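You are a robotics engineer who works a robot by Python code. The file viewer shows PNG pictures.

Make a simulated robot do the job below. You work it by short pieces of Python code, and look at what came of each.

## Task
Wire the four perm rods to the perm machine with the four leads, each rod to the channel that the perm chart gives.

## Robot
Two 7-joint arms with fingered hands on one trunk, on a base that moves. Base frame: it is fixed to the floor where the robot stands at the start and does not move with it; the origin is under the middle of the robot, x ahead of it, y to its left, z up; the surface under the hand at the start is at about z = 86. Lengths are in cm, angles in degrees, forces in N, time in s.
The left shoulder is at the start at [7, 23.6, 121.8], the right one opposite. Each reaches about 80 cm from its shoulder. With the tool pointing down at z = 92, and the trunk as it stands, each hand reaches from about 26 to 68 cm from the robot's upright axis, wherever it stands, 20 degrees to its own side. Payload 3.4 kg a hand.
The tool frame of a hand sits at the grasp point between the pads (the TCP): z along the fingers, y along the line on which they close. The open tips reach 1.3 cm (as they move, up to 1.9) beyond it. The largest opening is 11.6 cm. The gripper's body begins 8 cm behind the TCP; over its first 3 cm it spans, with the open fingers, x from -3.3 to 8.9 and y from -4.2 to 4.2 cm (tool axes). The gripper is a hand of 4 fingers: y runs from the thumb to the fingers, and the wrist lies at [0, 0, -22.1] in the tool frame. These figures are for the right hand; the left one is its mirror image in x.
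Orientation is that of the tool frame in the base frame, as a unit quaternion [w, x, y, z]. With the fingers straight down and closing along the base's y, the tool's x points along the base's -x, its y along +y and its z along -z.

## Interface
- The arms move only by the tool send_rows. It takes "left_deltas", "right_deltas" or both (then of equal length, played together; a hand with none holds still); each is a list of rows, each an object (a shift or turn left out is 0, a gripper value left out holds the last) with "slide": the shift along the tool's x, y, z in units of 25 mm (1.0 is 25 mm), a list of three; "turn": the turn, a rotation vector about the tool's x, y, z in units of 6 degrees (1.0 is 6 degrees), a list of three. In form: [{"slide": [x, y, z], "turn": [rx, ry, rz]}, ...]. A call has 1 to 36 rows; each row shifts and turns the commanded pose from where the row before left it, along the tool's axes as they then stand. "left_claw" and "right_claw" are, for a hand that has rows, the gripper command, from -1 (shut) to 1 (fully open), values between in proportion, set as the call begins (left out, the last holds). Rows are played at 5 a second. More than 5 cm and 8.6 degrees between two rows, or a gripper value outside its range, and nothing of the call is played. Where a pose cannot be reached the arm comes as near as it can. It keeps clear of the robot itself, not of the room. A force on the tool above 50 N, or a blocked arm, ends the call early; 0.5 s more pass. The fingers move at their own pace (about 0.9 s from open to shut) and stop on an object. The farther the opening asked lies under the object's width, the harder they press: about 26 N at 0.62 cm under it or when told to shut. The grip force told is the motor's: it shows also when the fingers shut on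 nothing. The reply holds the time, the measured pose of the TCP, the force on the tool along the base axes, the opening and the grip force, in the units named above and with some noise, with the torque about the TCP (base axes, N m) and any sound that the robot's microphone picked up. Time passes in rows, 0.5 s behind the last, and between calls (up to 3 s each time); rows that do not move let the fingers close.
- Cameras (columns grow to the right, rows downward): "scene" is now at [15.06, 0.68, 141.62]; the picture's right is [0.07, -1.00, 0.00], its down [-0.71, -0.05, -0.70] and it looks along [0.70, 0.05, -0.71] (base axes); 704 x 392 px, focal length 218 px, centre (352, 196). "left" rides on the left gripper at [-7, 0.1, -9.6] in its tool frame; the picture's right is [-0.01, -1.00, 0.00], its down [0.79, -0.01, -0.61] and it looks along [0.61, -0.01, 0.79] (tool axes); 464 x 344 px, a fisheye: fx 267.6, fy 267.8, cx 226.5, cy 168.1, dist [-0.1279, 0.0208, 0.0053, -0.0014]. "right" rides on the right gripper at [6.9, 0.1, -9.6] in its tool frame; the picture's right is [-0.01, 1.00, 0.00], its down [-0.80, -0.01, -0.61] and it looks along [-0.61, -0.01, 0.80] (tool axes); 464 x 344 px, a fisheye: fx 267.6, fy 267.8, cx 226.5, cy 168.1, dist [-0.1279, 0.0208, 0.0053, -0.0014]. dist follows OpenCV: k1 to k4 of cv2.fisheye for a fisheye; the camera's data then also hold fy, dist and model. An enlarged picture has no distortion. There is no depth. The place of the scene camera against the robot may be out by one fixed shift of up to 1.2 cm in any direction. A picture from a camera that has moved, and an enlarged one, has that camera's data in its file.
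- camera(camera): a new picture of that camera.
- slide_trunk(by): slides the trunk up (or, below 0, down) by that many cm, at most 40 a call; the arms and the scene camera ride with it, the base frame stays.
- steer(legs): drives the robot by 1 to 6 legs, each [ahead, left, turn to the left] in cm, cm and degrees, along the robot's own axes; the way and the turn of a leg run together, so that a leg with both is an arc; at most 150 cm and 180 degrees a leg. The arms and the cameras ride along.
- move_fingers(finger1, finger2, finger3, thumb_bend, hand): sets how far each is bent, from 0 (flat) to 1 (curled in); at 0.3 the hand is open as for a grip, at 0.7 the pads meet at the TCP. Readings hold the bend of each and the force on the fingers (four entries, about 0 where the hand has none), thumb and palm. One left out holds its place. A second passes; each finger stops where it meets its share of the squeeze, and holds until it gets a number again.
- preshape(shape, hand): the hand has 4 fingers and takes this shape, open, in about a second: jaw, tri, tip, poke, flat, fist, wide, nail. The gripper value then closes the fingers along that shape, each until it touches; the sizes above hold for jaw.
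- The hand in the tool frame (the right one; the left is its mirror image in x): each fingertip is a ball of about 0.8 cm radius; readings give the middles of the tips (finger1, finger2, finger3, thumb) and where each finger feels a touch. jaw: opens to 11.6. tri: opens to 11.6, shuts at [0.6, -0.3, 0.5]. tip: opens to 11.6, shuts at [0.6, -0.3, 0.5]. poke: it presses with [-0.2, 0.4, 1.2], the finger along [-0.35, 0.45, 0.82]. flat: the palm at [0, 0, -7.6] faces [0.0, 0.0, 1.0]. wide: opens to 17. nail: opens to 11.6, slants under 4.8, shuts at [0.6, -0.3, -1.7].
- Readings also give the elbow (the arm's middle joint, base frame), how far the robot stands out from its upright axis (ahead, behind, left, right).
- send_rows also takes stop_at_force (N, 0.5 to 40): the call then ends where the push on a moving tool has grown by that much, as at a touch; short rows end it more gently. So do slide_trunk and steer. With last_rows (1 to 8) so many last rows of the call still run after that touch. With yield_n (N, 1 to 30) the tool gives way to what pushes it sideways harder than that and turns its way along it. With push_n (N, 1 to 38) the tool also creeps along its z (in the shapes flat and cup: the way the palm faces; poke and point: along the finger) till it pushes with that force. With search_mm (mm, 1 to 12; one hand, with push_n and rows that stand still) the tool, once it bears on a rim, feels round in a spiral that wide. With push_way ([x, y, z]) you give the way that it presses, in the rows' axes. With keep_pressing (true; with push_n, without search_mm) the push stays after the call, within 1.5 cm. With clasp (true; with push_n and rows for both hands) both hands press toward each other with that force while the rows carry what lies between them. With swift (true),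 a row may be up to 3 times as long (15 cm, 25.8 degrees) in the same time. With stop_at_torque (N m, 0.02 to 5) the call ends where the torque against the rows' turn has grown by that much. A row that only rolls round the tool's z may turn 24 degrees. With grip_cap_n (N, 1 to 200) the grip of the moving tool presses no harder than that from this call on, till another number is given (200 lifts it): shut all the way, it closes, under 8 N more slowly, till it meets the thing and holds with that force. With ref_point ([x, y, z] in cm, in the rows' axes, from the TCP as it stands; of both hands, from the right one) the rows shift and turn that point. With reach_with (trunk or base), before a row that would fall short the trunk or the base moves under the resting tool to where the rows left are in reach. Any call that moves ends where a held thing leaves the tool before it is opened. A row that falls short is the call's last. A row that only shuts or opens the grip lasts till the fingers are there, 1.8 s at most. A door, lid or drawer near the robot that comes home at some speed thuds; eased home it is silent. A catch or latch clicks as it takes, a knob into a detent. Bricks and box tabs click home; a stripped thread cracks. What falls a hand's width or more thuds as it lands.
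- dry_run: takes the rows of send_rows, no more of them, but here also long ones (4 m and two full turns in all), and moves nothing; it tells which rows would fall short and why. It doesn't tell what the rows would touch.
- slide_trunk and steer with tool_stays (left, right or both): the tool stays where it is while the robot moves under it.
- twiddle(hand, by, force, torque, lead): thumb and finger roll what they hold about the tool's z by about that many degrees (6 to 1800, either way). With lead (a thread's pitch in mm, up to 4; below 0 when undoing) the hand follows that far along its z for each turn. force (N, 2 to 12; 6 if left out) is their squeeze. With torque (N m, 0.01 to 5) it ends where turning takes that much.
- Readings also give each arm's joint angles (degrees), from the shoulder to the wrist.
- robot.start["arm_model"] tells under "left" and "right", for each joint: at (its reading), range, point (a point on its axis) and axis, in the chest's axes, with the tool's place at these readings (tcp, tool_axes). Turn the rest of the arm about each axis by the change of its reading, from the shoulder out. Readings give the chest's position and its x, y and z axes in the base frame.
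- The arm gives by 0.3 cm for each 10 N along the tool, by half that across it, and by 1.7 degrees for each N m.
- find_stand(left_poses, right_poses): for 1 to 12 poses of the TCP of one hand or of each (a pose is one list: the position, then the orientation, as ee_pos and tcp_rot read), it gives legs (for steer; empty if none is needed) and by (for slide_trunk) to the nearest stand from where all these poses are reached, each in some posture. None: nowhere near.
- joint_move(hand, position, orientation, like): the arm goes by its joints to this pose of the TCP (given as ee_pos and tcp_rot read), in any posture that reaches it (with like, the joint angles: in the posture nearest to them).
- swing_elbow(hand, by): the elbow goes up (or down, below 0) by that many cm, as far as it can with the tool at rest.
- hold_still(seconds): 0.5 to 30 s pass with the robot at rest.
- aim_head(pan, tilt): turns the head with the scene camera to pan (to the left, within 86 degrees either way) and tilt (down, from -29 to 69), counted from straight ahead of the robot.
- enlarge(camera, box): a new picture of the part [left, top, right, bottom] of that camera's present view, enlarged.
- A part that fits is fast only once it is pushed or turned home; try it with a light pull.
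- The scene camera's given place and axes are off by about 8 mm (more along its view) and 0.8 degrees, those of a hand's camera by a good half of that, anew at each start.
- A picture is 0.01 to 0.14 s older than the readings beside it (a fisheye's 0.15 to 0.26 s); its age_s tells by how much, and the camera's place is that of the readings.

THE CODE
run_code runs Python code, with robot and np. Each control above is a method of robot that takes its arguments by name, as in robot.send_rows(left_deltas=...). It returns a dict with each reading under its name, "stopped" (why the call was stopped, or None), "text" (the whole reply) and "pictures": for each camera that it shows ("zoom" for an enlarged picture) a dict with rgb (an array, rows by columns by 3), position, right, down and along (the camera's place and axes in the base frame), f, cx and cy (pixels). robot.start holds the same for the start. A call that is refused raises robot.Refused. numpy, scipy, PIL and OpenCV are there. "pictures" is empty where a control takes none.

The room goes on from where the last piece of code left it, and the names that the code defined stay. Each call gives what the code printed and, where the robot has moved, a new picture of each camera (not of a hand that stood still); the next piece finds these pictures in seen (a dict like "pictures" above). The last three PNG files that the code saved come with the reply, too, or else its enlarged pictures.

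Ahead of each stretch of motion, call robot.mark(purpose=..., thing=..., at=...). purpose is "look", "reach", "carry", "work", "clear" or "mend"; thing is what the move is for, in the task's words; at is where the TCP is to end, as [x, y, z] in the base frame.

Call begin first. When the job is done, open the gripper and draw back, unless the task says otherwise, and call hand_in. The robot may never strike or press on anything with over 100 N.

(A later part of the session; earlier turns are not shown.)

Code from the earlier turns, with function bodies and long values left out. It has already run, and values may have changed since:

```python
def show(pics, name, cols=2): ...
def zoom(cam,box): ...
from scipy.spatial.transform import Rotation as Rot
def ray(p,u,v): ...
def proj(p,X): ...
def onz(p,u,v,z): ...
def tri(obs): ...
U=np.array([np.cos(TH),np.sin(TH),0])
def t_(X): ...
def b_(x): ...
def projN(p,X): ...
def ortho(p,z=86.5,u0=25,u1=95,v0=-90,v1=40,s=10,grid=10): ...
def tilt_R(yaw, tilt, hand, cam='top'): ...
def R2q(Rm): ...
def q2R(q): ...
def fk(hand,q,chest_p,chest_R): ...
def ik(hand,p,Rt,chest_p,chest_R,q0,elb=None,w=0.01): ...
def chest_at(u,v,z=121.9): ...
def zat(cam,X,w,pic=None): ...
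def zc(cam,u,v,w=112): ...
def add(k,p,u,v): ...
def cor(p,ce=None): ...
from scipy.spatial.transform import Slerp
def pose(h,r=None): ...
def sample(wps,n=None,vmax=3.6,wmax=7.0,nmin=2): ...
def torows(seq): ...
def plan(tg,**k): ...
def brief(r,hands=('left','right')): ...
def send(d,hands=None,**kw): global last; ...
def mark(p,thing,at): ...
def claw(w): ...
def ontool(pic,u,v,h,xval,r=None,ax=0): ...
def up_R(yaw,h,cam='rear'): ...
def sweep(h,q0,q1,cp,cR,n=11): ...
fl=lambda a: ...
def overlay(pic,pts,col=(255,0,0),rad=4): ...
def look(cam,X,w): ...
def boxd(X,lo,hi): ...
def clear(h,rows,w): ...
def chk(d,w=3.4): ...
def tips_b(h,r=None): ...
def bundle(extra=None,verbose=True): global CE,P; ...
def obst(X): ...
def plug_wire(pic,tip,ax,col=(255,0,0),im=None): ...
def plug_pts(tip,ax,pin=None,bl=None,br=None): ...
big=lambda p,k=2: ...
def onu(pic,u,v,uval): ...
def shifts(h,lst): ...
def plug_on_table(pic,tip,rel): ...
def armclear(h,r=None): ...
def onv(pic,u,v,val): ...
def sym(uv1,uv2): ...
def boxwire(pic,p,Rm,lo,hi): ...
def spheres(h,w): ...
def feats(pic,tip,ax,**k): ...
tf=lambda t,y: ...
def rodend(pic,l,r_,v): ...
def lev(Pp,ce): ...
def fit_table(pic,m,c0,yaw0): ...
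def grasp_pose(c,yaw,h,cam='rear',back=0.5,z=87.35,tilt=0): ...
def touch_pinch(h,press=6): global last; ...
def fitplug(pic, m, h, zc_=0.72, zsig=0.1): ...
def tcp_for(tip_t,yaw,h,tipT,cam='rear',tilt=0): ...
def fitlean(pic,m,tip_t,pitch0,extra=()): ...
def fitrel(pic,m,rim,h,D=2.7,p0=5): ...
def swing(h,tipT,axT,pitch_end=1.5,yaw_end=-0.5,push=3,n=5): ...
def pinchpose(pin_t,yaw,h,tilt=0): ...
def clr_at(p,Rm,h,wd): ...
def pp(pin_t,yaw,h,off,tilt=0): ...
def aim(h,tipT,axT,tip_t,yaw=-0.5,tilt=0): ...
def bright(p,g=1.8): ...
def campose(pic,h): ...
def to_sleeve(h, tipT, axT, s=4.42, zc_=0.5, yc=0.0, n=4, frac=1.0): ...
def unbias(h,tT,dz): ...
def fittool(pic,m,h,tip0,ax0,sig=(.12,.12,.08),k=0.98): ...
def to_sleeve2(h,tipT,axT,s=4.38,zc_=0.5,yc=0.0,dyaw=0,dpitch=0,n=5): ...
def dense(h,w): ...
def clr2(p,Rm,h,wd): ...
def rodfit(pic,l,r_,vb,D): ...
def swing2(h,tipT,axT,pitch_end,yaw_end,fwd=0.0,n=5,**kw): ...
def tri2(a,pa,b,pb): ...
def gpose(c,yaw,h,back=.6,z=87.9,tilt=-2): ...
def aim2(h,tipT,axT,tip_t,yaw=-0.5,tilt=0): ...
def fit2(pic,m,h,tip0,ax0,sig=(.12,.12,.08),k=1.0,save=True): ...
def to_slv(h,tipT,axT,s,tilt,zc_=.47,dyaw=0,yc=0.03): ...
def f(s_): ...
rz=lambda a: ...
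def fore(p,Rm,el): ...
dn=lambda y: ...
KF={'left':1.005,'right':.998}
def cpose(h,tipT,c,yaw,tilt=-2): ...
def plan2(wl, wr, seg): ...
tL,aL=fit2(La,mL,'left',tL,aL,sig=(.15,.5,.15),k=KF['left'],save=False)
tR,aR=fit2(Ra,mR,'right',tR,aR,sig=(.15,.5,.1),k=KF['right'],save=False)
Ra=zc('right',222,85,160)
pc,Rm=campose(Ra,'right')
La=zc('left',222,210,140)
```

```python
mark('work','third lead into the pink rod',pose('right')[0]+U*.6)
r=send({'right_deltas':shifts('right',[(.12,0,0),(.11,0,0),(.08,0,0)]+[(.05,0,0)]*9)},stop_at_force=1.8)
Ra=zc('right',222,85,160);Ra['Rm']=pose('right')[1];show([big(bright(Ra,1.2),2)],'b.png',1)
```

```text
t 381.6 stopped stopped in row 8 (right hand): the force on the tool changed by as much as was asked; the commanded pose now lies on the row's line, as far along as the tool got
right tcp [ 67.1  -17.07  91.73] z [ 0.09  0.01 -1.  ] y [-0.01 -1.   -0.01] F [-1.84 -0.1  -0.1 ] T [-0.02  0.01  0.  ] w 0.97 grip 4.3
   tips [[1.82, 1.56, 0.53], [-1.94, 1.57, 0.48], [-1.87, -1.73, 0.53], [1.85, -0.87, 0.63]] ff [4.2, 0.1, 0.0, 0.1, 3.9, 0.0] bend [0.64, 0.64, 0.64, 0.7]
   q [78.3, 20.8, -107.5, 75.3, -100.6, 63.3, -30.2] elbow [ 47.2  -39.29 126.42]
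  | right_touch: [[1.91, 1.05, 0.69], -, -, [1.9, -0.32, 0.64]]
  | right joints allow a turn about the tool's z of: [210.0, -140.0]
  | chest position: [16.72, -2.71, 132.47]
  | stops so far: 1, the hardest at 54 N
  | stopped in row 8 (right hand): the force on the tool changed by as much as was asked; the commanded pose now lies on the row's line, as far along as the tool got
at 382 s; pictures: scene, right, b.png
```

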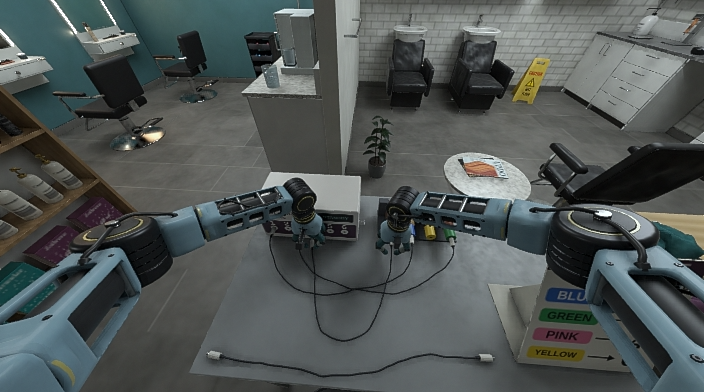

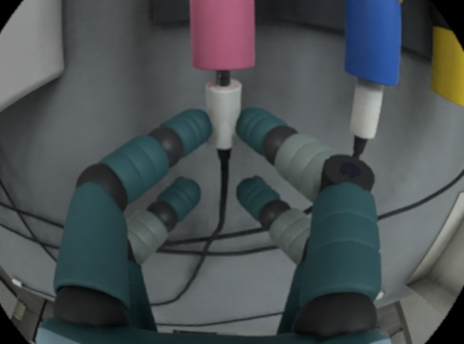

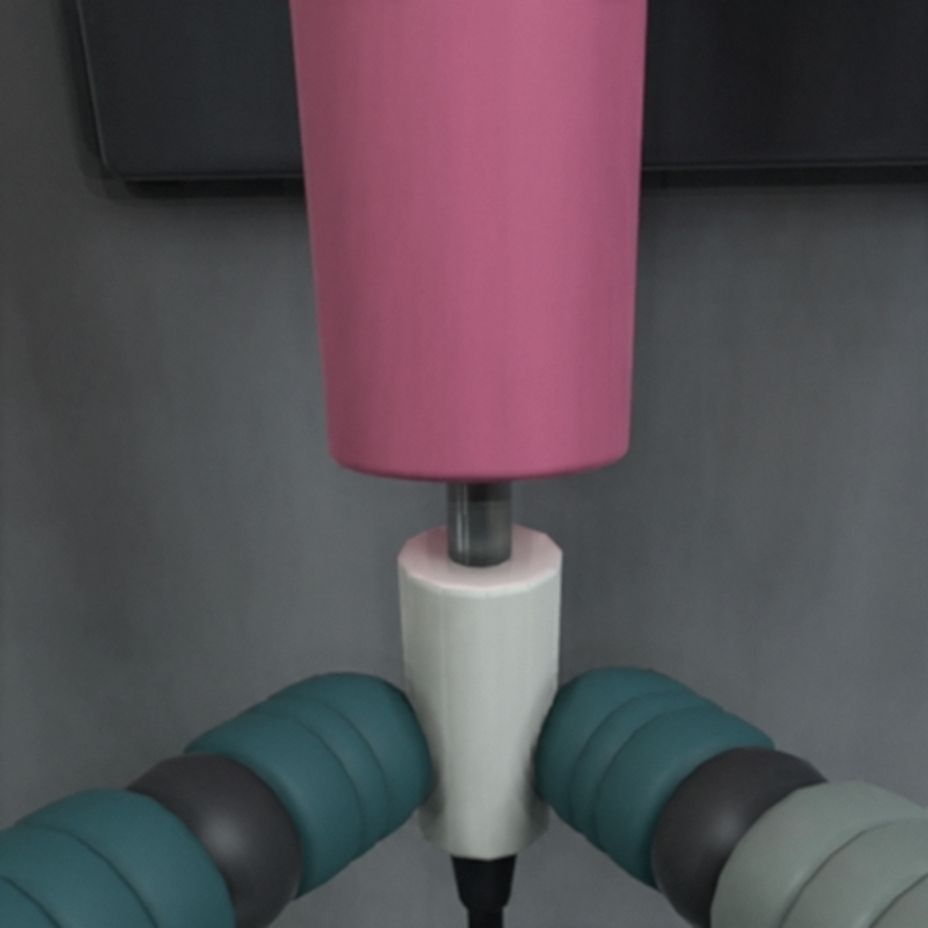

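```python
mR=dict(front_w=596/2,front_l=398/2,front_r=563/2,back_v=860/2,rel_v=913/2,rel_u=485/2,front_v=523/2)
tR,aR=fit2(Ra,mR,'right',tR,aR,sig=(.15,.5,.1),k=KF['right'],save=False);pc,Rm=campose(Ra,'right');print('right tcp',t_(pc),'tip',t_(pc+Rm@tR))
F=rodfit(Ra,328/2,630/2,483/2,2.4)
S=look('scene',b_((70,-17.4,91.4)),50);show([big(bright(S,1.5),2)],'a.png',1)
Lz=look('left',b_((71,-17.4,91.4)),50);show([big(bright(Lz,1.5),2)],'b.png',1)
```

```text
tipT [4.47 0.42 0.77] axT [ 1.    0.01 -0.09] pitch 10.5 yaw -1.1 sleeveT [0.14 0.38 1.17] res [-0.6  0.6 -0.6  1.2 -0.9 -0.   0.3 -0.2  0.1 -0.4]
right tcp [ 67.09 -17.03  91.69] tip [ 71.6  -17.49  91.33]
face [ 71.61 -17.49  91.45]
at 382 s; pictures: a.png, b.png
```

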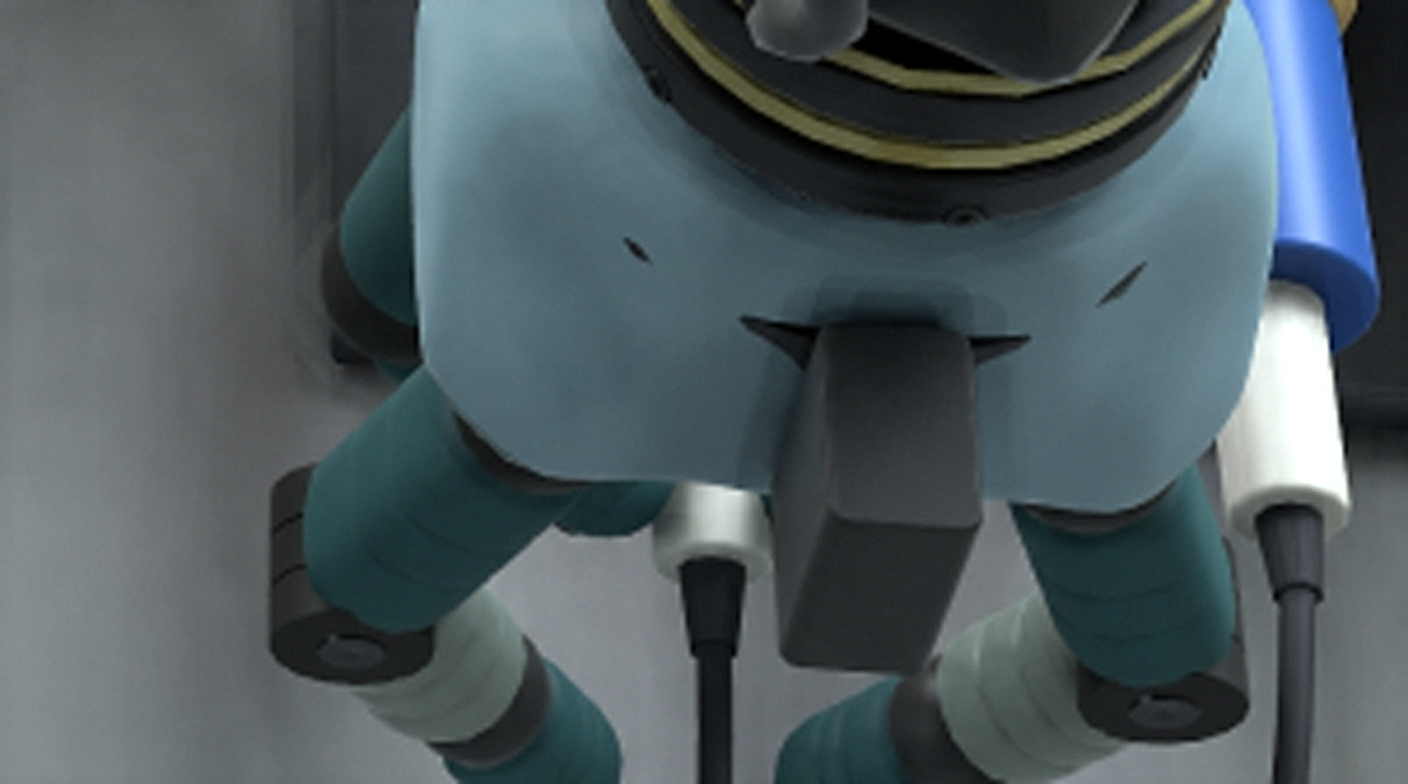

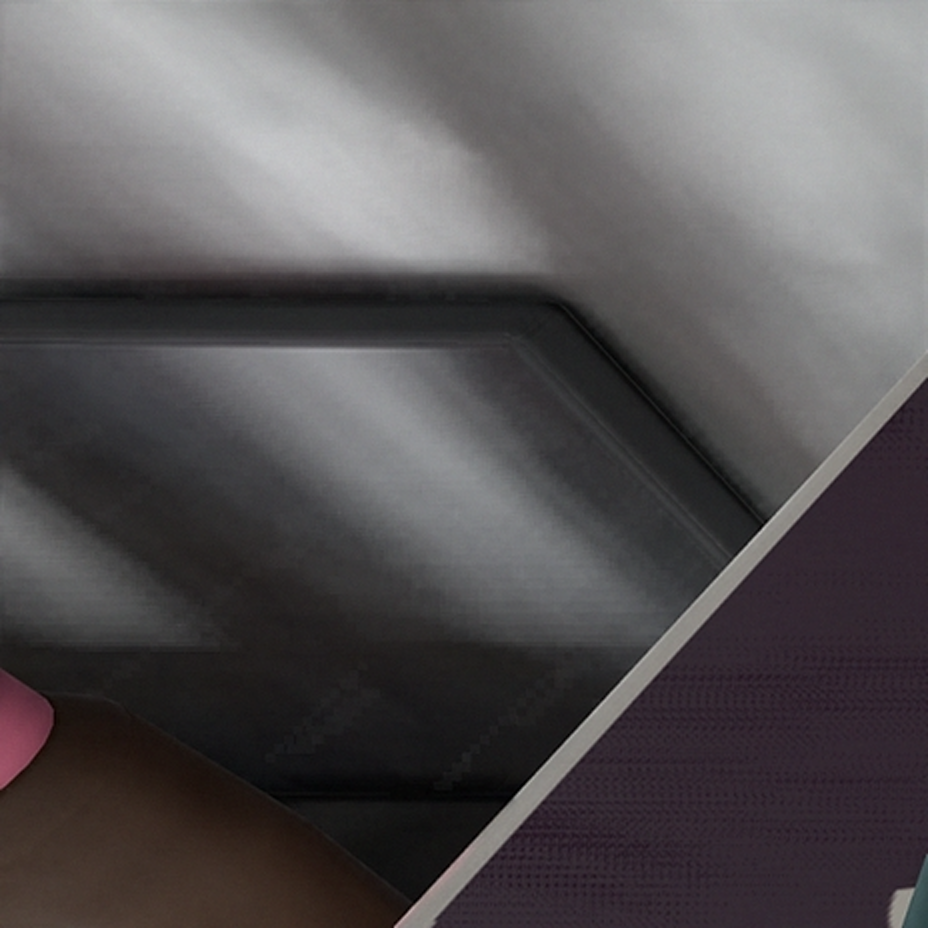

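```python
Rm=pose('right')[1]
r=send({'right_deltas':shifts('right',[(0,0,.04)]*3)+[{}]*2},push_n=3,push_way=fl(Rm.T@U))
Ra=zc('right',222,85,160);Ra['Rm']=pose('right')[1];show([big(bright(Ra,1.2),2)],'b.png',1)
```

```text
t 382.8 stopped None
right tcp [ 67.1  -17.06  91.89] z [ 0.09  0.01 -1.  ] y [-0.01 -1.   -0.01] F [-0.69  0.14 -0.9 ] T [-0.03  0.04 -0.02] w 0.97 grip 3.5
   tips [[1.82, 1.56, 0.53], [-1.94, 1.57, 0.48], [-1.87, -1.73, 0.53], [1.75, -0.86, 0.63]] ff [4.2, 0.0, 0.1, 0.0, 4.0, 0.0] bend [0.64, 0.64, 0.64, 0.7]
   q [78.5, 20.9, -107.4, 75.4, -100.5, 63.5, -30.2] elbow [ 47.41 -38.98 126.17]
  | left_mean force: [-0.16, -0.21, 0.15]
  | right_mean force: [-2.14, -1.08, -0.63]
  | right_touch: [[1.93, 1.05, 0.77], -, -, [1.93, -0.31, 0.67]]
  | right joints allow a turn about the tool's z of: [210.0, -140.0]
  | chest position: [16.71, -2.72, 132.47]
  | stops so far: 1, the hardest at 54 N
at 383 s; pictures: scene, b.png
```

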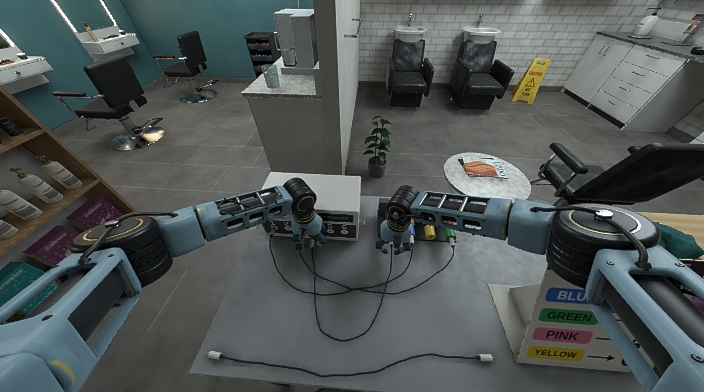

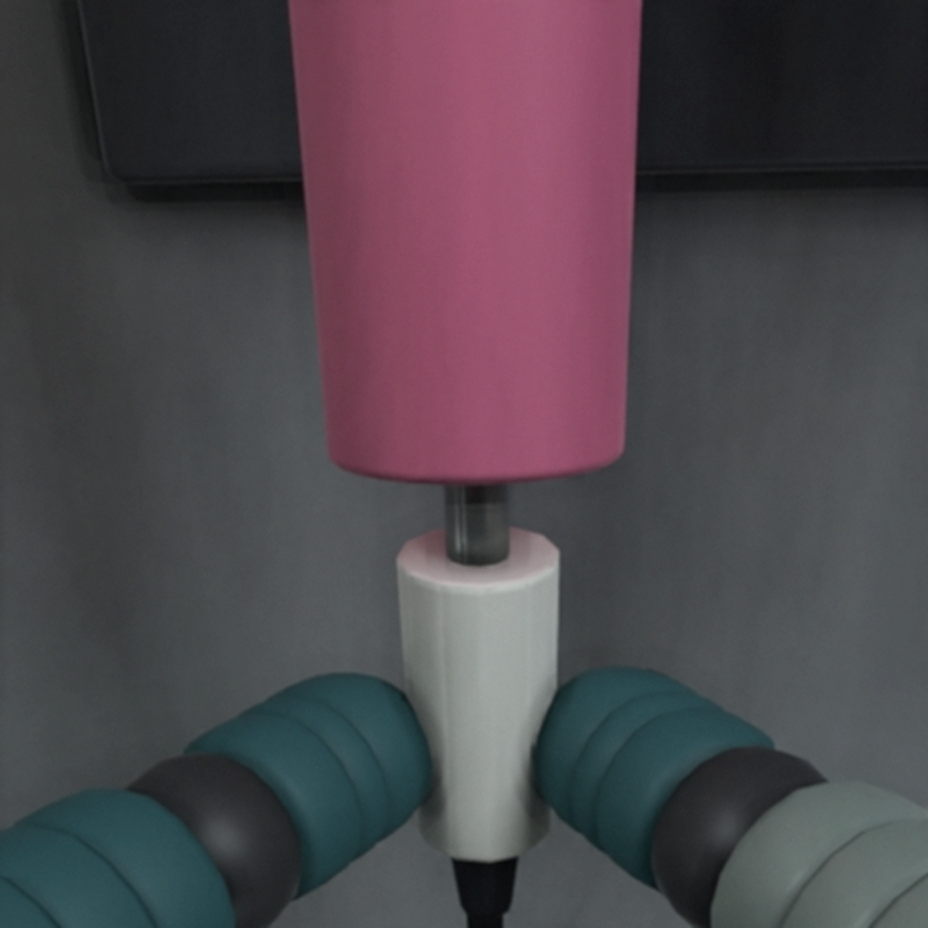

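```python
r=send({'right_deltas':shifts('right',[(.05,0,-.01)]*3)+[{}]*2},stop_at_force=3.2)
Ra=zc('right',222,85,160);Ra['Rm']=pose('right')[1];show([big(bright(Ra,1.2),2)],'b.png',1)
```

```text
t 383.9 stopped None
right tcp [ 67.22 -17.06  92.  ] z [ 0.09  0.01 -1.  ] y [-0.01 -1.   -0.01] F [-2.62  0.07  0.3 ] T [0.03 0.01 0.01] w 0.96 grip 3.1
   tips [[1.82, 1.56, 0.53], [-1.94, 1.57, 0.48], [-1.87, -1.73, 0.53], [1.75, -0.86, 0.63]] ff [3.5, 0.0, 0.0, 0.0, 3.5, 0.1] bend [0.64, 0.64, 0.64, 0.7]
   q [78.4, 20.6, -107.2, 74.8, -100.3, 63.6, -30.7] elbow [ 47.06 -38.89 126.4 ]
  | left_mean force: [-0.09, 0.16, 0.33]
  | right_mean force: [-2.7, -0.32, -0.52]
  | right_touch: [[1.91, 1.02, 0.89], -, -, [1.82, -0.36, 0.69]]
  | right joints allow a turn about the tool's z of: [210.0, -140.0]
  | chest position: [16.69, -2.73, 132.47]
  | stops so far: 1, the hardest at 54 N
at 384 s; pictures: scene, b.png
```

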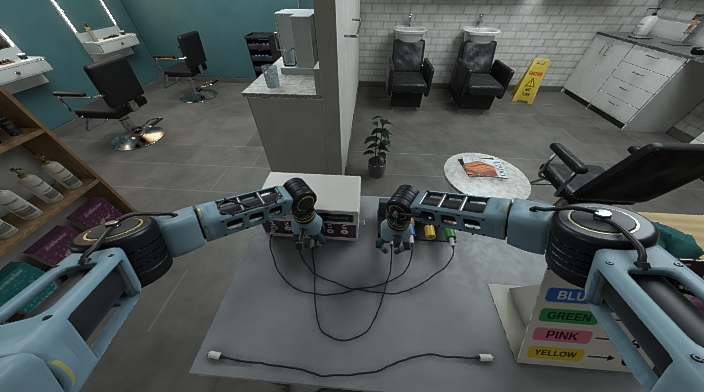

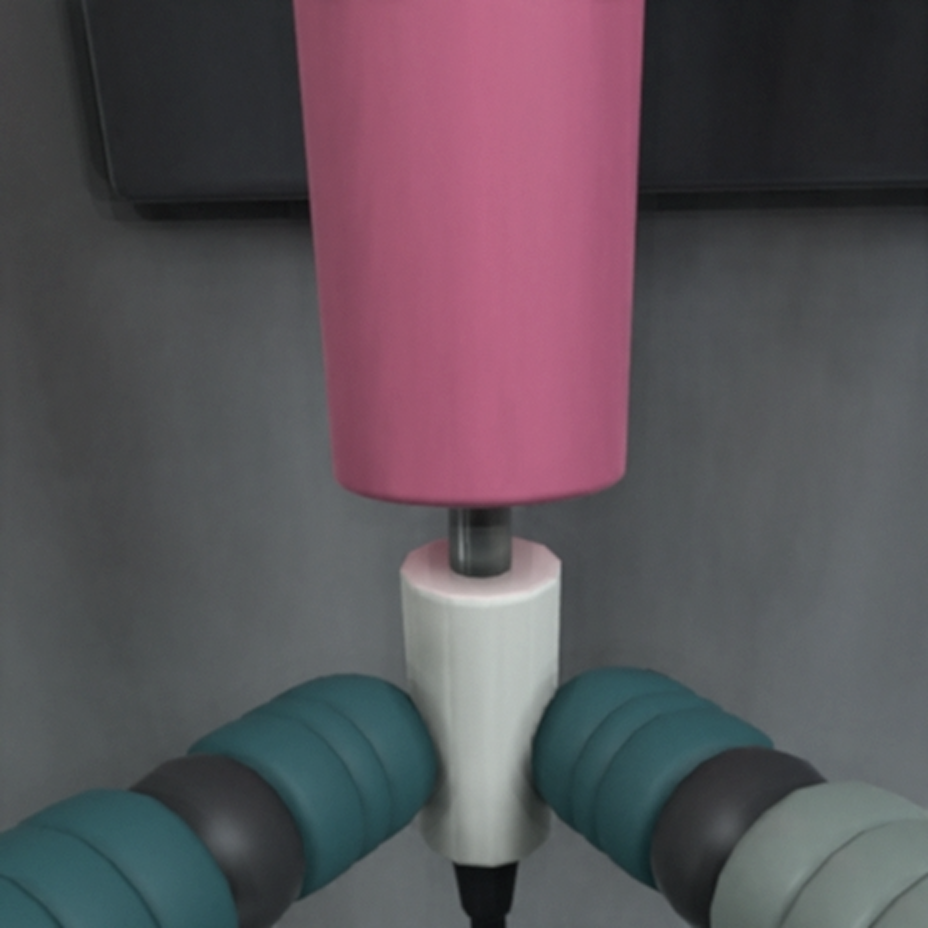

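```python
mR=dict(front_w=602/2,front_l=401/2,front_r=561/2,back_v=866/2,rel_v=918/2,rel_u=486/2,front_v=536/2)
tR,aR=fit2(Ra,mR,'right',tR,aR,sig=(.15,.5,.2),k=KF['right'],save=False);pc,Rm=campose(Ra,'right');print('tip',t_(pc+Rm@tR));F=rodfit(Ra,334/2,627/2,507/2,2.4)
r=swing('right',tR-aR*.05,aR,pitch_end=16,yaw_end=-1,push=1.5,n=3)
r=send({'right_deltas':[{}]*2},right_claw=claw(2.7))
Ra=zc('right',222,95,160);Ra['Rm']=pose('right')[1];show([big(bright(Ra,1.2),2)],'b.png',1)
```

```text
tipT [4.33 0.42 0.95] axT [ 1.    0.01 -0.07] pitch 9.2 yaw -0.9 sleeveT [-0.01  0.4   1.25] res [ 0.   0.2 -0.2  0.8 -0.3  0.  -0.6 -0.9  0.   0.9]
tip [ 71.6  -17.39  91.37]
face [ 71.53 -17.39  91.48]
swing [-0.04  6.76  0.04]
t 385.3 stopped stopped in row 4 (right hand): the held thing left the tool; the commanded pose is now the measured one
right tcp [ 67.44 -16.95  91.51] z [ 0.2   0.   -0.98] y [-0.01 -1.   -0.  ] F [-0.31  0.32  0.1 ] T [ 0.02  0.02 -0.02] w 0.0 grip 0.1
   tips [[1.86, 0.89, 0.45], [-1.94, 1.57, 0.48], [-1.87, -1.73, 0.53], [1.84, -0.39, 0.51]] ff [0.1, 0.0, 0.0, 0.0, 0.0, 0.0] bend [0.69, 0.64, 0.64, 0.7]
   q [78.9, 22.3, -109.7, 80.6, -108.7, 59.7, -22.6] elbow [ 47.04 -40.05 126.57]
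  | right joints allow a turn about the tool's z of: [220.0, -150.0]
  | chest position: [16.75, -2.69, 132.47]
  | stops so far: 1, the hardest at 54 N
  | stopped in row 4 (right hand): the held thing left the tool; the commanded pose is now the measured one
t 386.2 stopped None
right tcp [ 67.42 -16.96  91.52] z [ 0.2   0.   -0.98] y [-0.01 -1.   -0.01] F [-0.48 -0.15 -0.4 ] T [-0.02  0.01  0.02] w 2.7 grip 0.1
   tips [[1.86, 2.12, 0.39], [-1.92, 2.07, 0.55], [-1.92, -2.09, 0.49], [1.95, -2.03, 0.4]] ff [0.0, 0.0, 0.0, 0.0, 0.0, 0.0] bend [0.61, 0.61, 0.61, 0.61]
   q [78.9, 22.3, -109.7, 80.6, -108.7, 59.7, -22.6] elbow [ 47.04 -40.05 126.57]
  | left_mean force: [0.22, -0.03, 0.0]
  | right_mean force: [-0.11, -0.13, 0.06]
  | right joints allow a turn about the tool's z of: [220.0, -150.0]
  | chest position: [16.74, -2.71, 132.47]
  | stops so far: 1, the hardest at 54 N
at 386 s; pictures: scene, right, b.png
```

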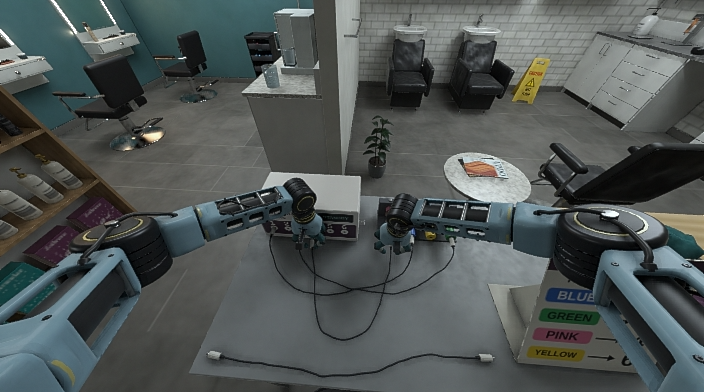

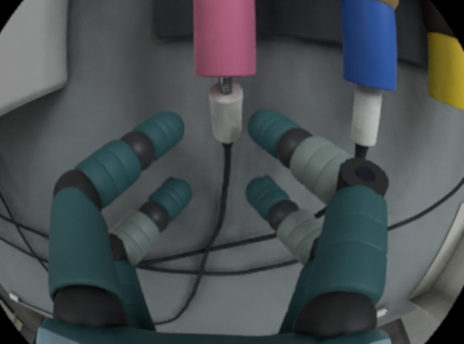

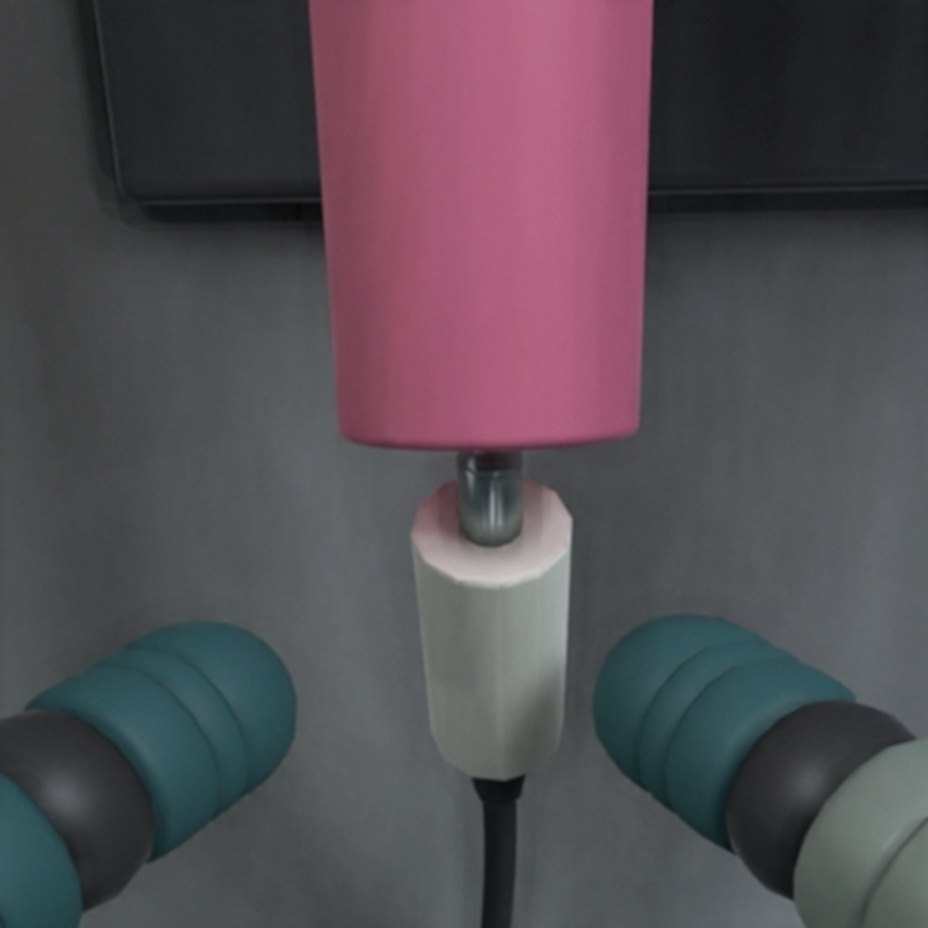

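```python
mR=dict(front_w=587/2,front_l=411/2,front_r=573/2,back_v=781/2,rel_v=803/2,rel_u=499/2,back_l=434/2,back_r=563/2)
tT,aT=fit2(Ra,mR,'right',np.array([4.1,.45,.85]),np.array([.9,0,-.4]),sig=(.3,.5,.3),k=KF['right']);pc,Rm=campose(Ra,'right');print('tip',t_(pc+Rm@tT),'sleeve',t_(pc+Rm@(tT-4.35*aT)));F=rodfit(Ra,340/2,639/2,451/2,2.4)
Sz=look('scene',b_((66,-17.4,89)),60);show([bright(Sz,1.5)],'a.png',1)
```

```text
tipT [3.99 0.51 0.86] axT [ 0.93 -0.01 -0.38] pitch 33.7 yaw 0.1 sleeveT [-0.04  0.55  2.51] res [-0.   0.4 -0.2  0.1 -0.1  0.4 -0.8  0.3 -0.4  0.1  0. ]
tip [ 71.6  -17.42  91.34] sleeve [ 67.98 -17.43  88.92]
face [ 71.66 -17.42  91.29]
at 386 s; pictures: fit.png, a.png
```

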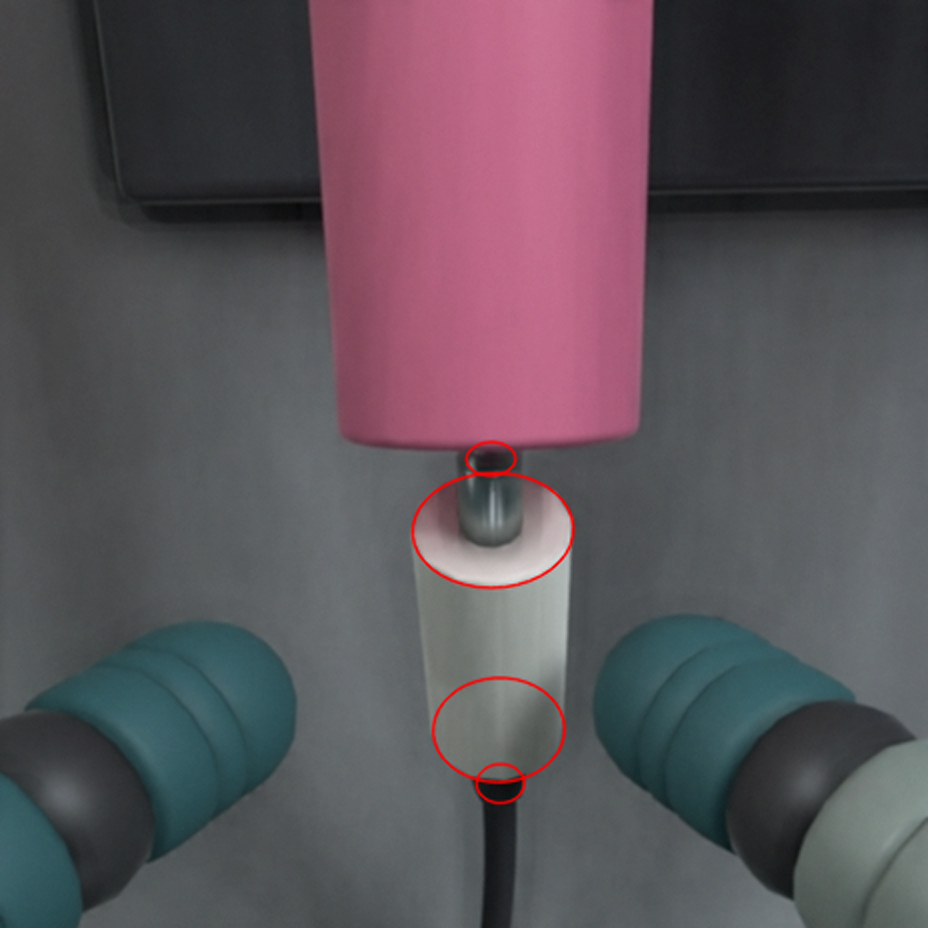

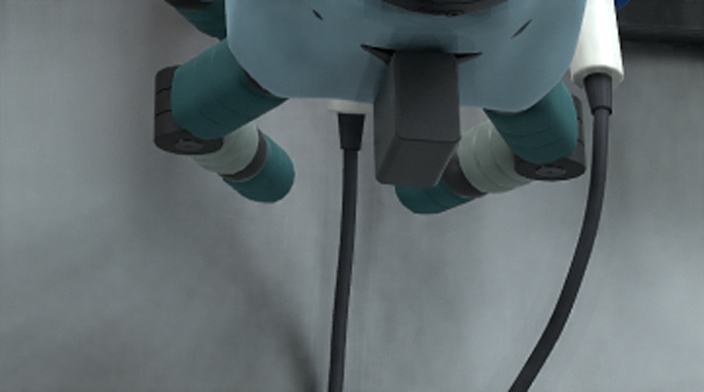

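```python
p2,R2=to_slv('right',tT,aT,4.5,18,zc_=.47,dyaw=-.5,yc=0.0)
p,Rm=pose('right');w=[((p+p2)/2+b_((-.25,0,.25)),Slerp([0,1],Rot.from_matrix([Rm,R2]))(.5).as_matrix()),(p2,R2)]
d=plan({'right':w},n=6);chk(d,2.3);print(clr2(p2,R2,'right',2.3))
mark('reach','lead plug sleeve at the pink rod',p2)
r=send(d,right_claw=claw(2.2))
Ra=zc('right',218,90,160);Ra['Rm']=pose('right')[1];show([big(bright(Ra,1.3),2)],'b.png',1)
```

```text
to [ 65.8  -17.48  88.83] yaw -0.4
right 6 rows; clearance {'machine': (4.5, 'knuckle', 0), 'rods': (1.6, 'tip', 0), 'table': (1.0, 'tip', 5)}
every row is in reach
{'pink': 3.36, 'blue': 3.64, 'yellow': 6.65, 'green': 12.17}
t 387.8 stopped None
right tcp [ 65.74 -17.54  88.77] z [ 0.31  0.   -0.95] y [-0.01 -1.   -0.  ] F [0.13 0.06 0.7 ] T [-0.02 -0.   -0.03] w 2.24 grip 0.0
   tips [[1.87, 1.9, 0.55], [-1.89, 1.88, 0.51], [-1.9, -1.88, 0.41], [1.87, -1.83, 0.57]] ff [0.0, 0.1, 0.0, 0.0, 0.0, 0.1] bend [0.63, 0.63, 0.63, 0.62]
   q [76.6, 24.7, -113.8, 87.4, -123.0, 55.6, -10.1] elbow [ 46.37 -40.84 125.45]
  | right joints allow a turn about the tool's z of: [220.0, -170.0]
  | chest position: [16.73, -2.71, 132.47]
  | stops so far: 1, the hardest at 54 N
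at 388 s; pictures: scene, right, b.png
```

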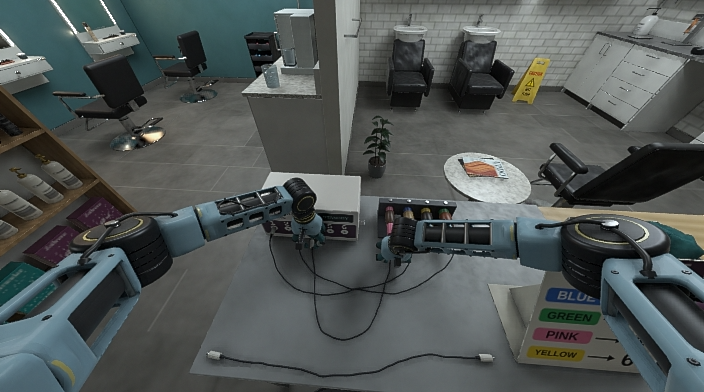

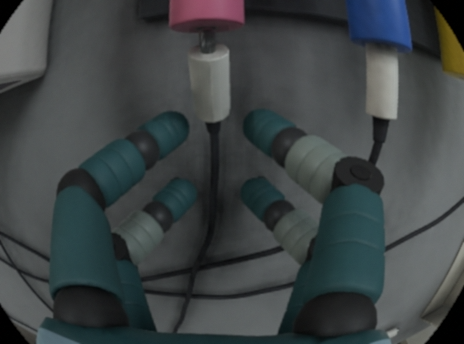

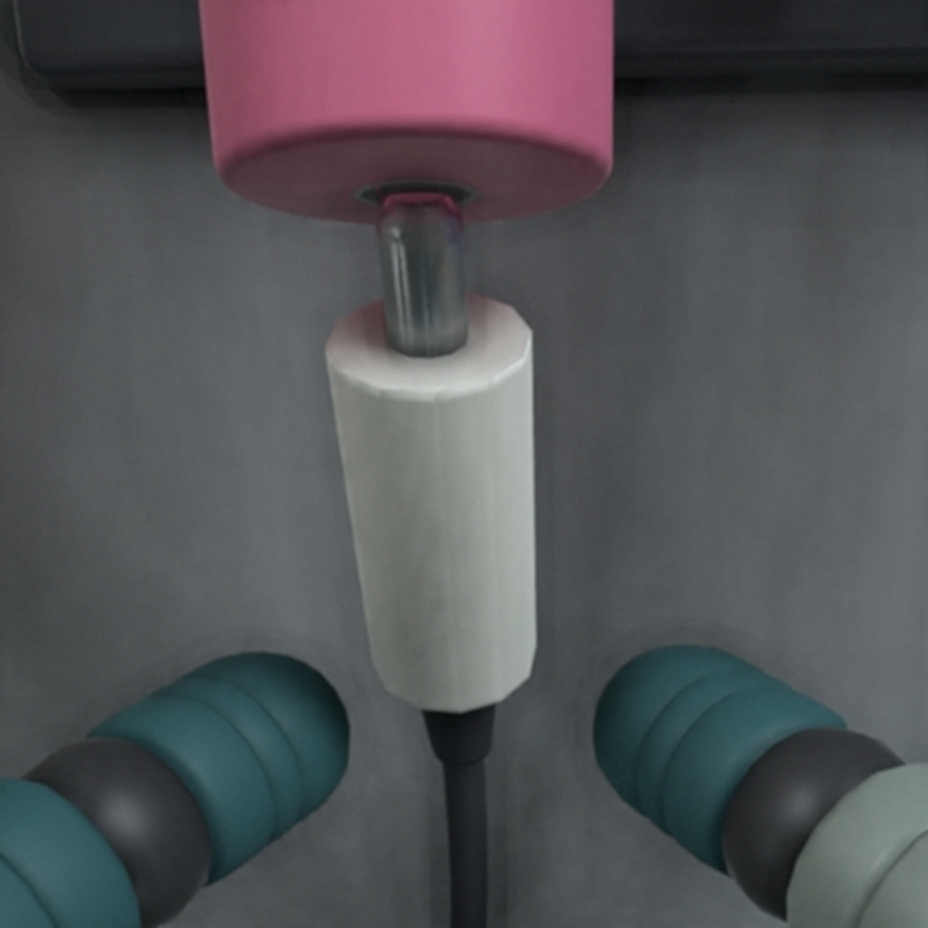

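```python
mR=dict(front_w=402/2,front_l=325/2,front_r=533/2,back_v=713/2,rel_v=766/2,rel_u=464/2,back_l=373/2,back_r=537/2,pin_u=420/2)
tT,aT=fit2(Ra,mR,'right',np.array([6.2,-.1,-.75]),np.array([.96,0,-.27]),sig=(1,1,1),k=KF['right']);pc,Rm=campose(Ra,'right');print('tip',t_(pc+Rm@tT))
c0=np.array([1.89,.03,.5]);s=(tT-c0)@aT;print('s',s,'offset of axis from centres',tT-s*aT-c0)
F=rodfit(Ra,213/2,613/2,222/2,2.4);print('face in tool',Rm.T@(b_(F)-pc))
```

```text
tipT [ 6.15 -0.06 -0.68] axT [ 0.96 -0.01 -0.28] pitch 34.4 yaw 0.0 sleeveT [ 1.98 -0.01  0.56] res [-0.5  0.5 -0.1  1.9 -1.3 -0.6  0.8 -0.3 -0.4 -0.   0.   0.1]
tip [ 71.47 -17.51  91.24]
s 4.423768199848906 offset of axis from centres [ 0.02 -0.04  0.08]
face [ 71.57 -17.51  91.29]
face in tool [ 6.27 -0.07 -0.69]
at 388 s; pictures: fit.png
```

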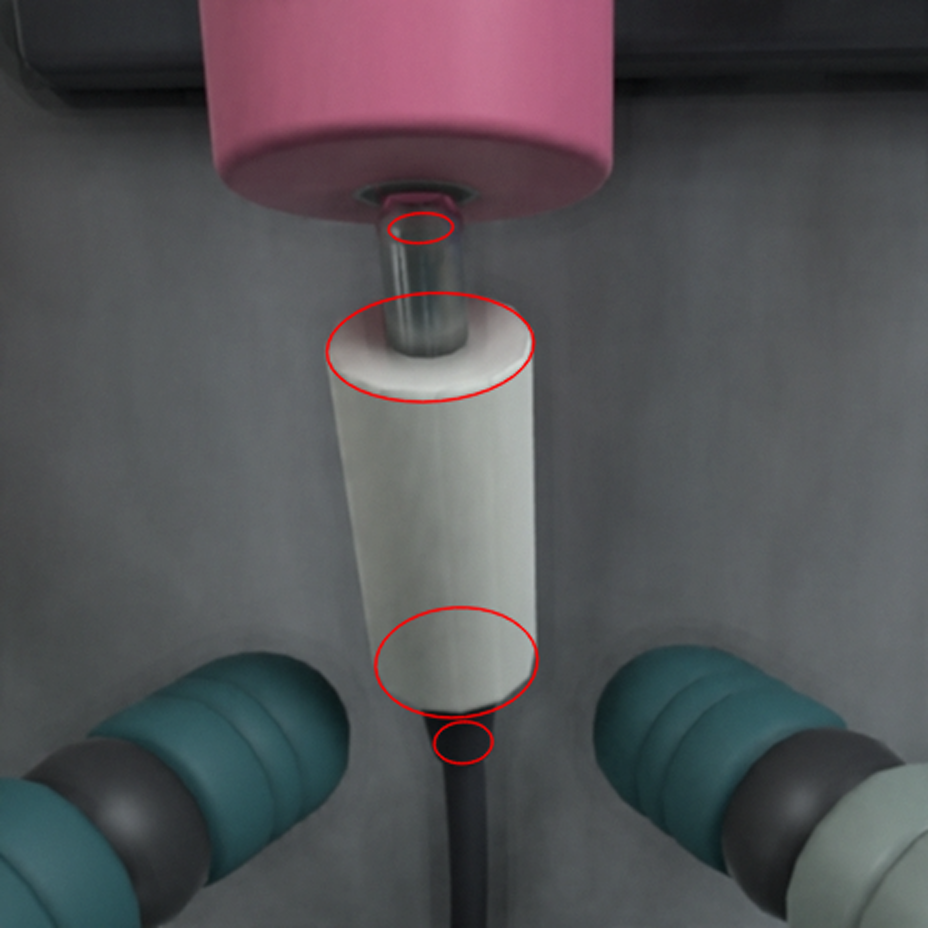

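```python
mark('work','third lead into the pink rod',b_((66.3,-17.45,92.0)))
rows=[{'slide':fl(np.array([0.01,-.02,.05])/2.5)}]*2+[{'slide':fl(aT*.07/2.5)}]*9
r=send({'right_deltas':rows},right_claw=claw(0.7),stop_at_force=2.4)
Ra=zc('right',218,90,160);Ra['Rm']=pose('right')[1];show([big(bright(Ra,1.3),2)],'b.png',1)
```

```text
t 390.0 stopped stopped in row 7 (right hand): the force on the tool changed by as much as was asked; the commanded pose now lies on the row's line, as far along as the tool got
right tcp [ 66.01 -17.51  88.83] z [ 0.31 -0.   -0.95] y [-0.01 -1.   -0.  ] F [-1.42  0.49  0.1 ] T [0.02 0.03 0.01] w 0.68 grip 2.3
   tips [[1.93, 1.0, 0.4], [-1.87, 0.83, 0.28], [-1.94, -0.98, 0.29], [1.82, -0.96, 0.37]] ff [1.1, 0.0, 0.0, 0.0, 1.1, 0.1] bend [0.69, 0.7, 0.7, 0.68]
   q [76.5, 24.4, -113.6, 86.9, -122.8, 55.6, -10.5] elbow [ 46.52 -40.66 125.24]
  | right_touch: [[1.81, 0.26, 0.19], -, -, [1.95, -0.29, 0.18]]
  | right joints allow a turn about the tool's z of: [220.0, -170.0]
  | chest position: [16.73, -2.71, 132.47]
  | stops so far: 1, the hardest at 54 N
  | stopped in row 7 (right hand): the force on the tool changed by as much as was asked; the commanded pose now lies on the row's line, as far along as the tool got
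at 390 s; pictures: scene, right, b.png
```

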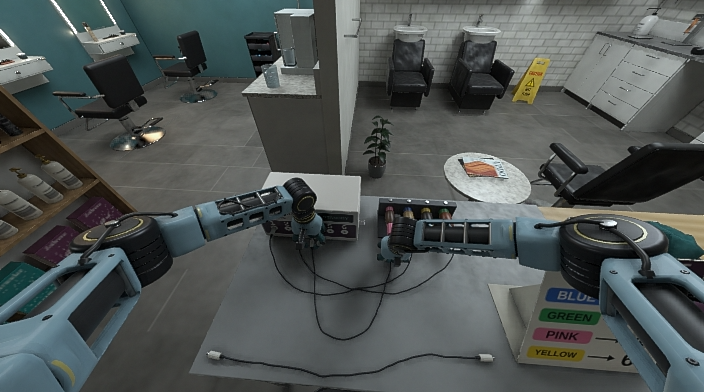

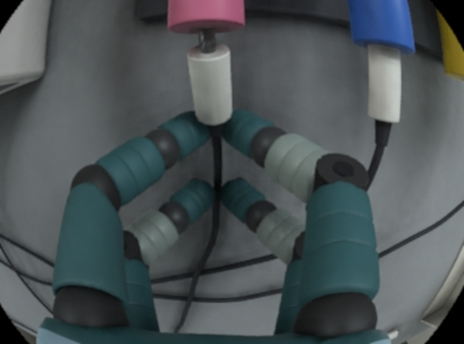

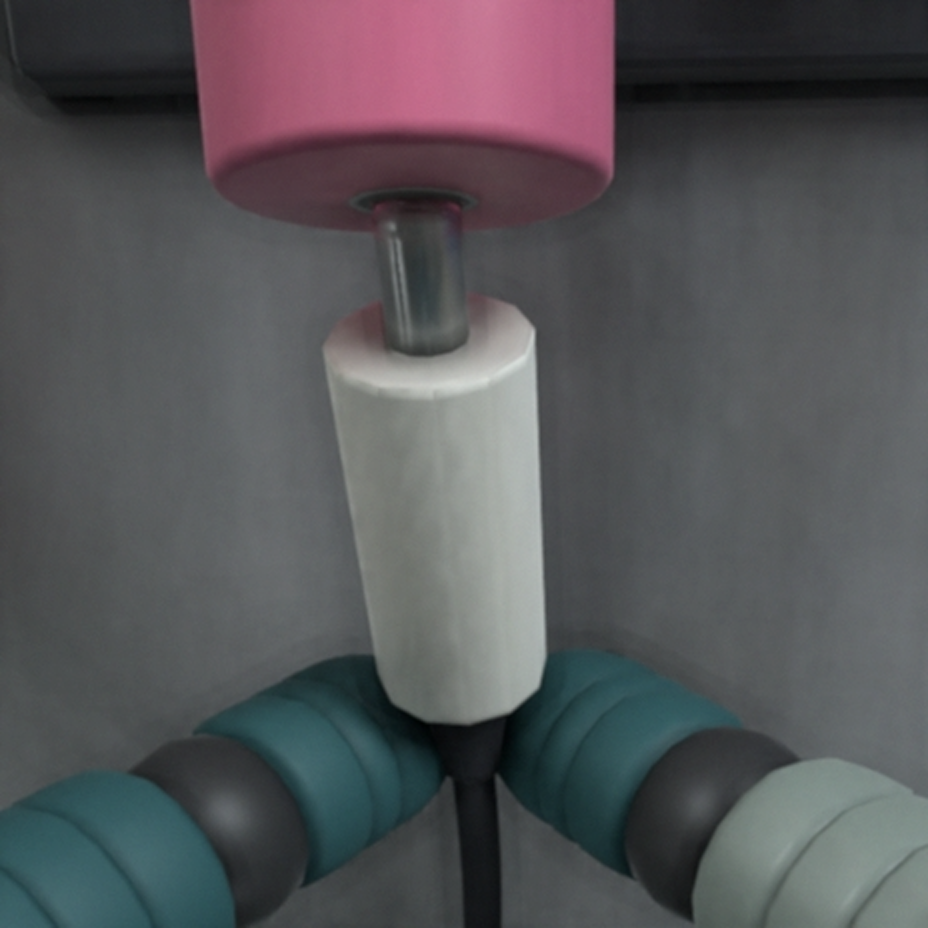

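```python
mR=dict(front_w=399/2,front_l=322/2,front_r=537/2,back_v=725/2,rel_v=783/2,rel_u=474/2,back_l=377/2,back_r=548/2,pin_u=418/2)
tT,aT=fit2(Ra,mR,'right',np.array([6.0,-.1,-.75]),np.array([.96,0,-.27]),sig=(1,1,1),k=KF['right'],save=False);pc,Rm=campose(Ra,'right');print('tip',t_(pc+Rm@tT))
c0=np.array([1.88,.02,.39]);s=(tT-c0)@aT;print('s',s,'offset of axis from centres',tT-s*aT-c0)
F=rodfit(Ra,205/2,614/2,231/2,2.4);print('face in tool',Rm.T@(b_(F)-pc))
```

```text
tipT [ 6.24 -0.06 -0.95] axT [ 0.97 -0.03 -0.26] pitch 32.8 yaw 1.5 sleeveT [2.04 0.08 0.18] res [-0.7  0.6 -0.   2.5 -1.7 -0.8  1.5 -0.7 -0.5  0.2  0.  -0.2]
tip [ 71.57 -17.52  91.51]
s 4.5535244126680405 offset of axis from centres [-0.04  0.07 -0.16]
face [ 71.59 -17.5   91.47]
face in tool [ 6.24 -0.08 -0.91]
at 390 s; pictures: none, as the robot has not moved
```

```python
last=r=robot.move_fingers(finger1=0.679,thumb_bend=0.676,finger2=0.64,finger3=0.64,hand='right');brief(r,['right'])
Ra=zc('right',218,90,160);Ra['Rm']=pose('right')[1];show([big(bright(Ra,1.3),2)],'b.png',1)
```

```text
t 391.1 stopped None
right tcp [ 66.03 -17.52  88.85] z [ 0.31 -0.   -0.95] y [-0.01 -1.   -0.  ] F [-0.83 -0.24  0.5 ] T [-0.02  0.01 -0.02] w 0.99 grip 0.1
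   tips [[1.89, 1.31, 0.49], [-1.9, 1.75, 0.49], [-1.99, -1.57, 0.54], [1.9, -1.17, 0.5]] ff [0.0, 0.0, 0.1, 0.0, 0.1, 0.1] bend [0.67, 0.64, 0.64, 0.67]
   q [76.5, 24.5, -113.6, 86.9, -122.8, 55.6, -10.5] elbow [ 46.52 -40.66 125.24]
  | left_mean force: [0.14, 0.17, 0.01]
  | right_mean force: [-0.35, -0.15, -0.1]
  | chest position: [16.74, -2.71, 132.47]
  | stops so far: 1, the hardest at 54 N
at 391 s; pictures: scene, right, b.png
```

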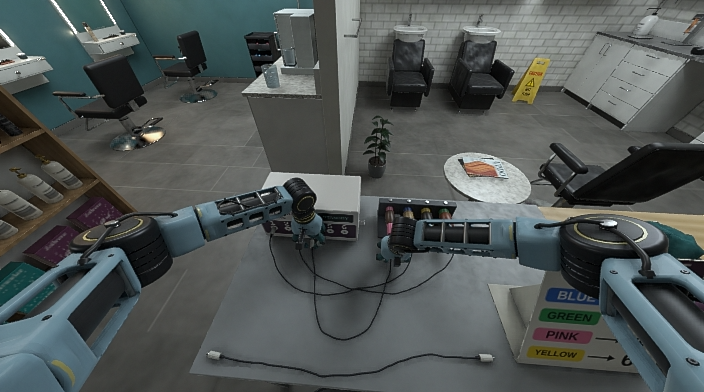

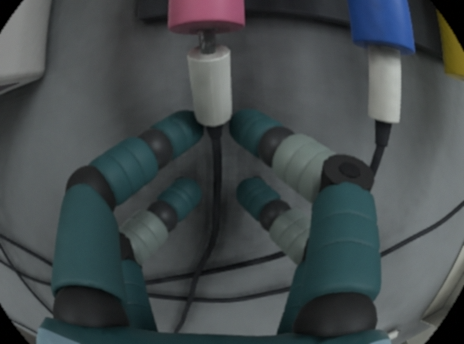

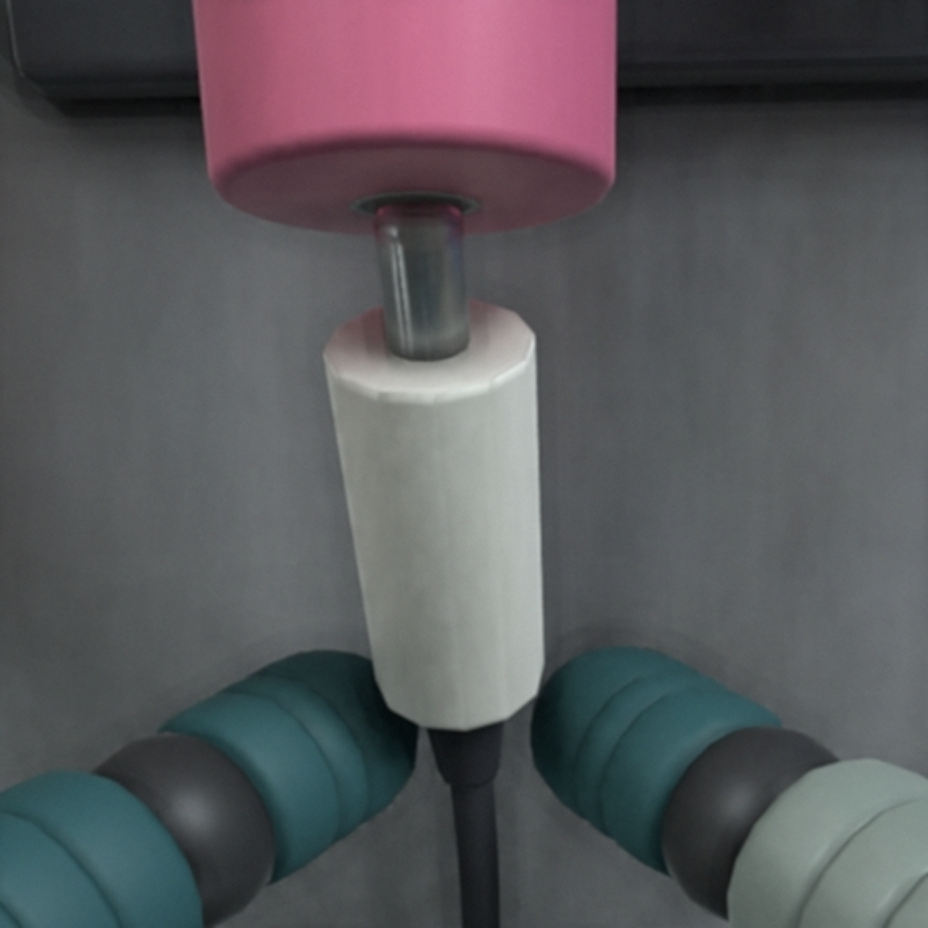

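```python
mR=dict(front_w=404/2,front_l=323/2,front_r=537/2,back_v=730/2,rel_v=788/2,rel_u=470/2,back_l=374/2,back_r=545/2,pin_u=419/2)
tT,aT=fit2(Ra,mR,'right',np.array([6.0,-.1,-.75]),np.array([.96,0,-.27]),sig=(1,1,1),k=KF['right'],save=False);pc,Rm=campose(Ra,'right');print('tip',t_(pc+Rm@tT))
c0=np.array([1.89,.07,.5]);s=(tT-c0)@aT;print('s',s,'offset of axis from centres',tT-s*aT-c0)
Rz=zc('right',213,118,60);show([big(bright(Rz,1.5),2)],'b.png',1)
```

```text
tipT [ 6.2  -0.05 -0.93] axT [ 0.97 -0.02 -0.25] pitch 32.5 yaw 0.9 sleeveT [1.99 0.05 0.17] res [-0.7  0.3 -0.1  2.4 -1.6 -0.7  1.5 -0.7 -0.3  0.2  0.  -0.2]
tip [ 71.55 -17.53  91.49]
s 4.534679852045261 offset of axis from centres [-0.07 -0.02 -0.28]
at 391 s; pictures: b.png
```

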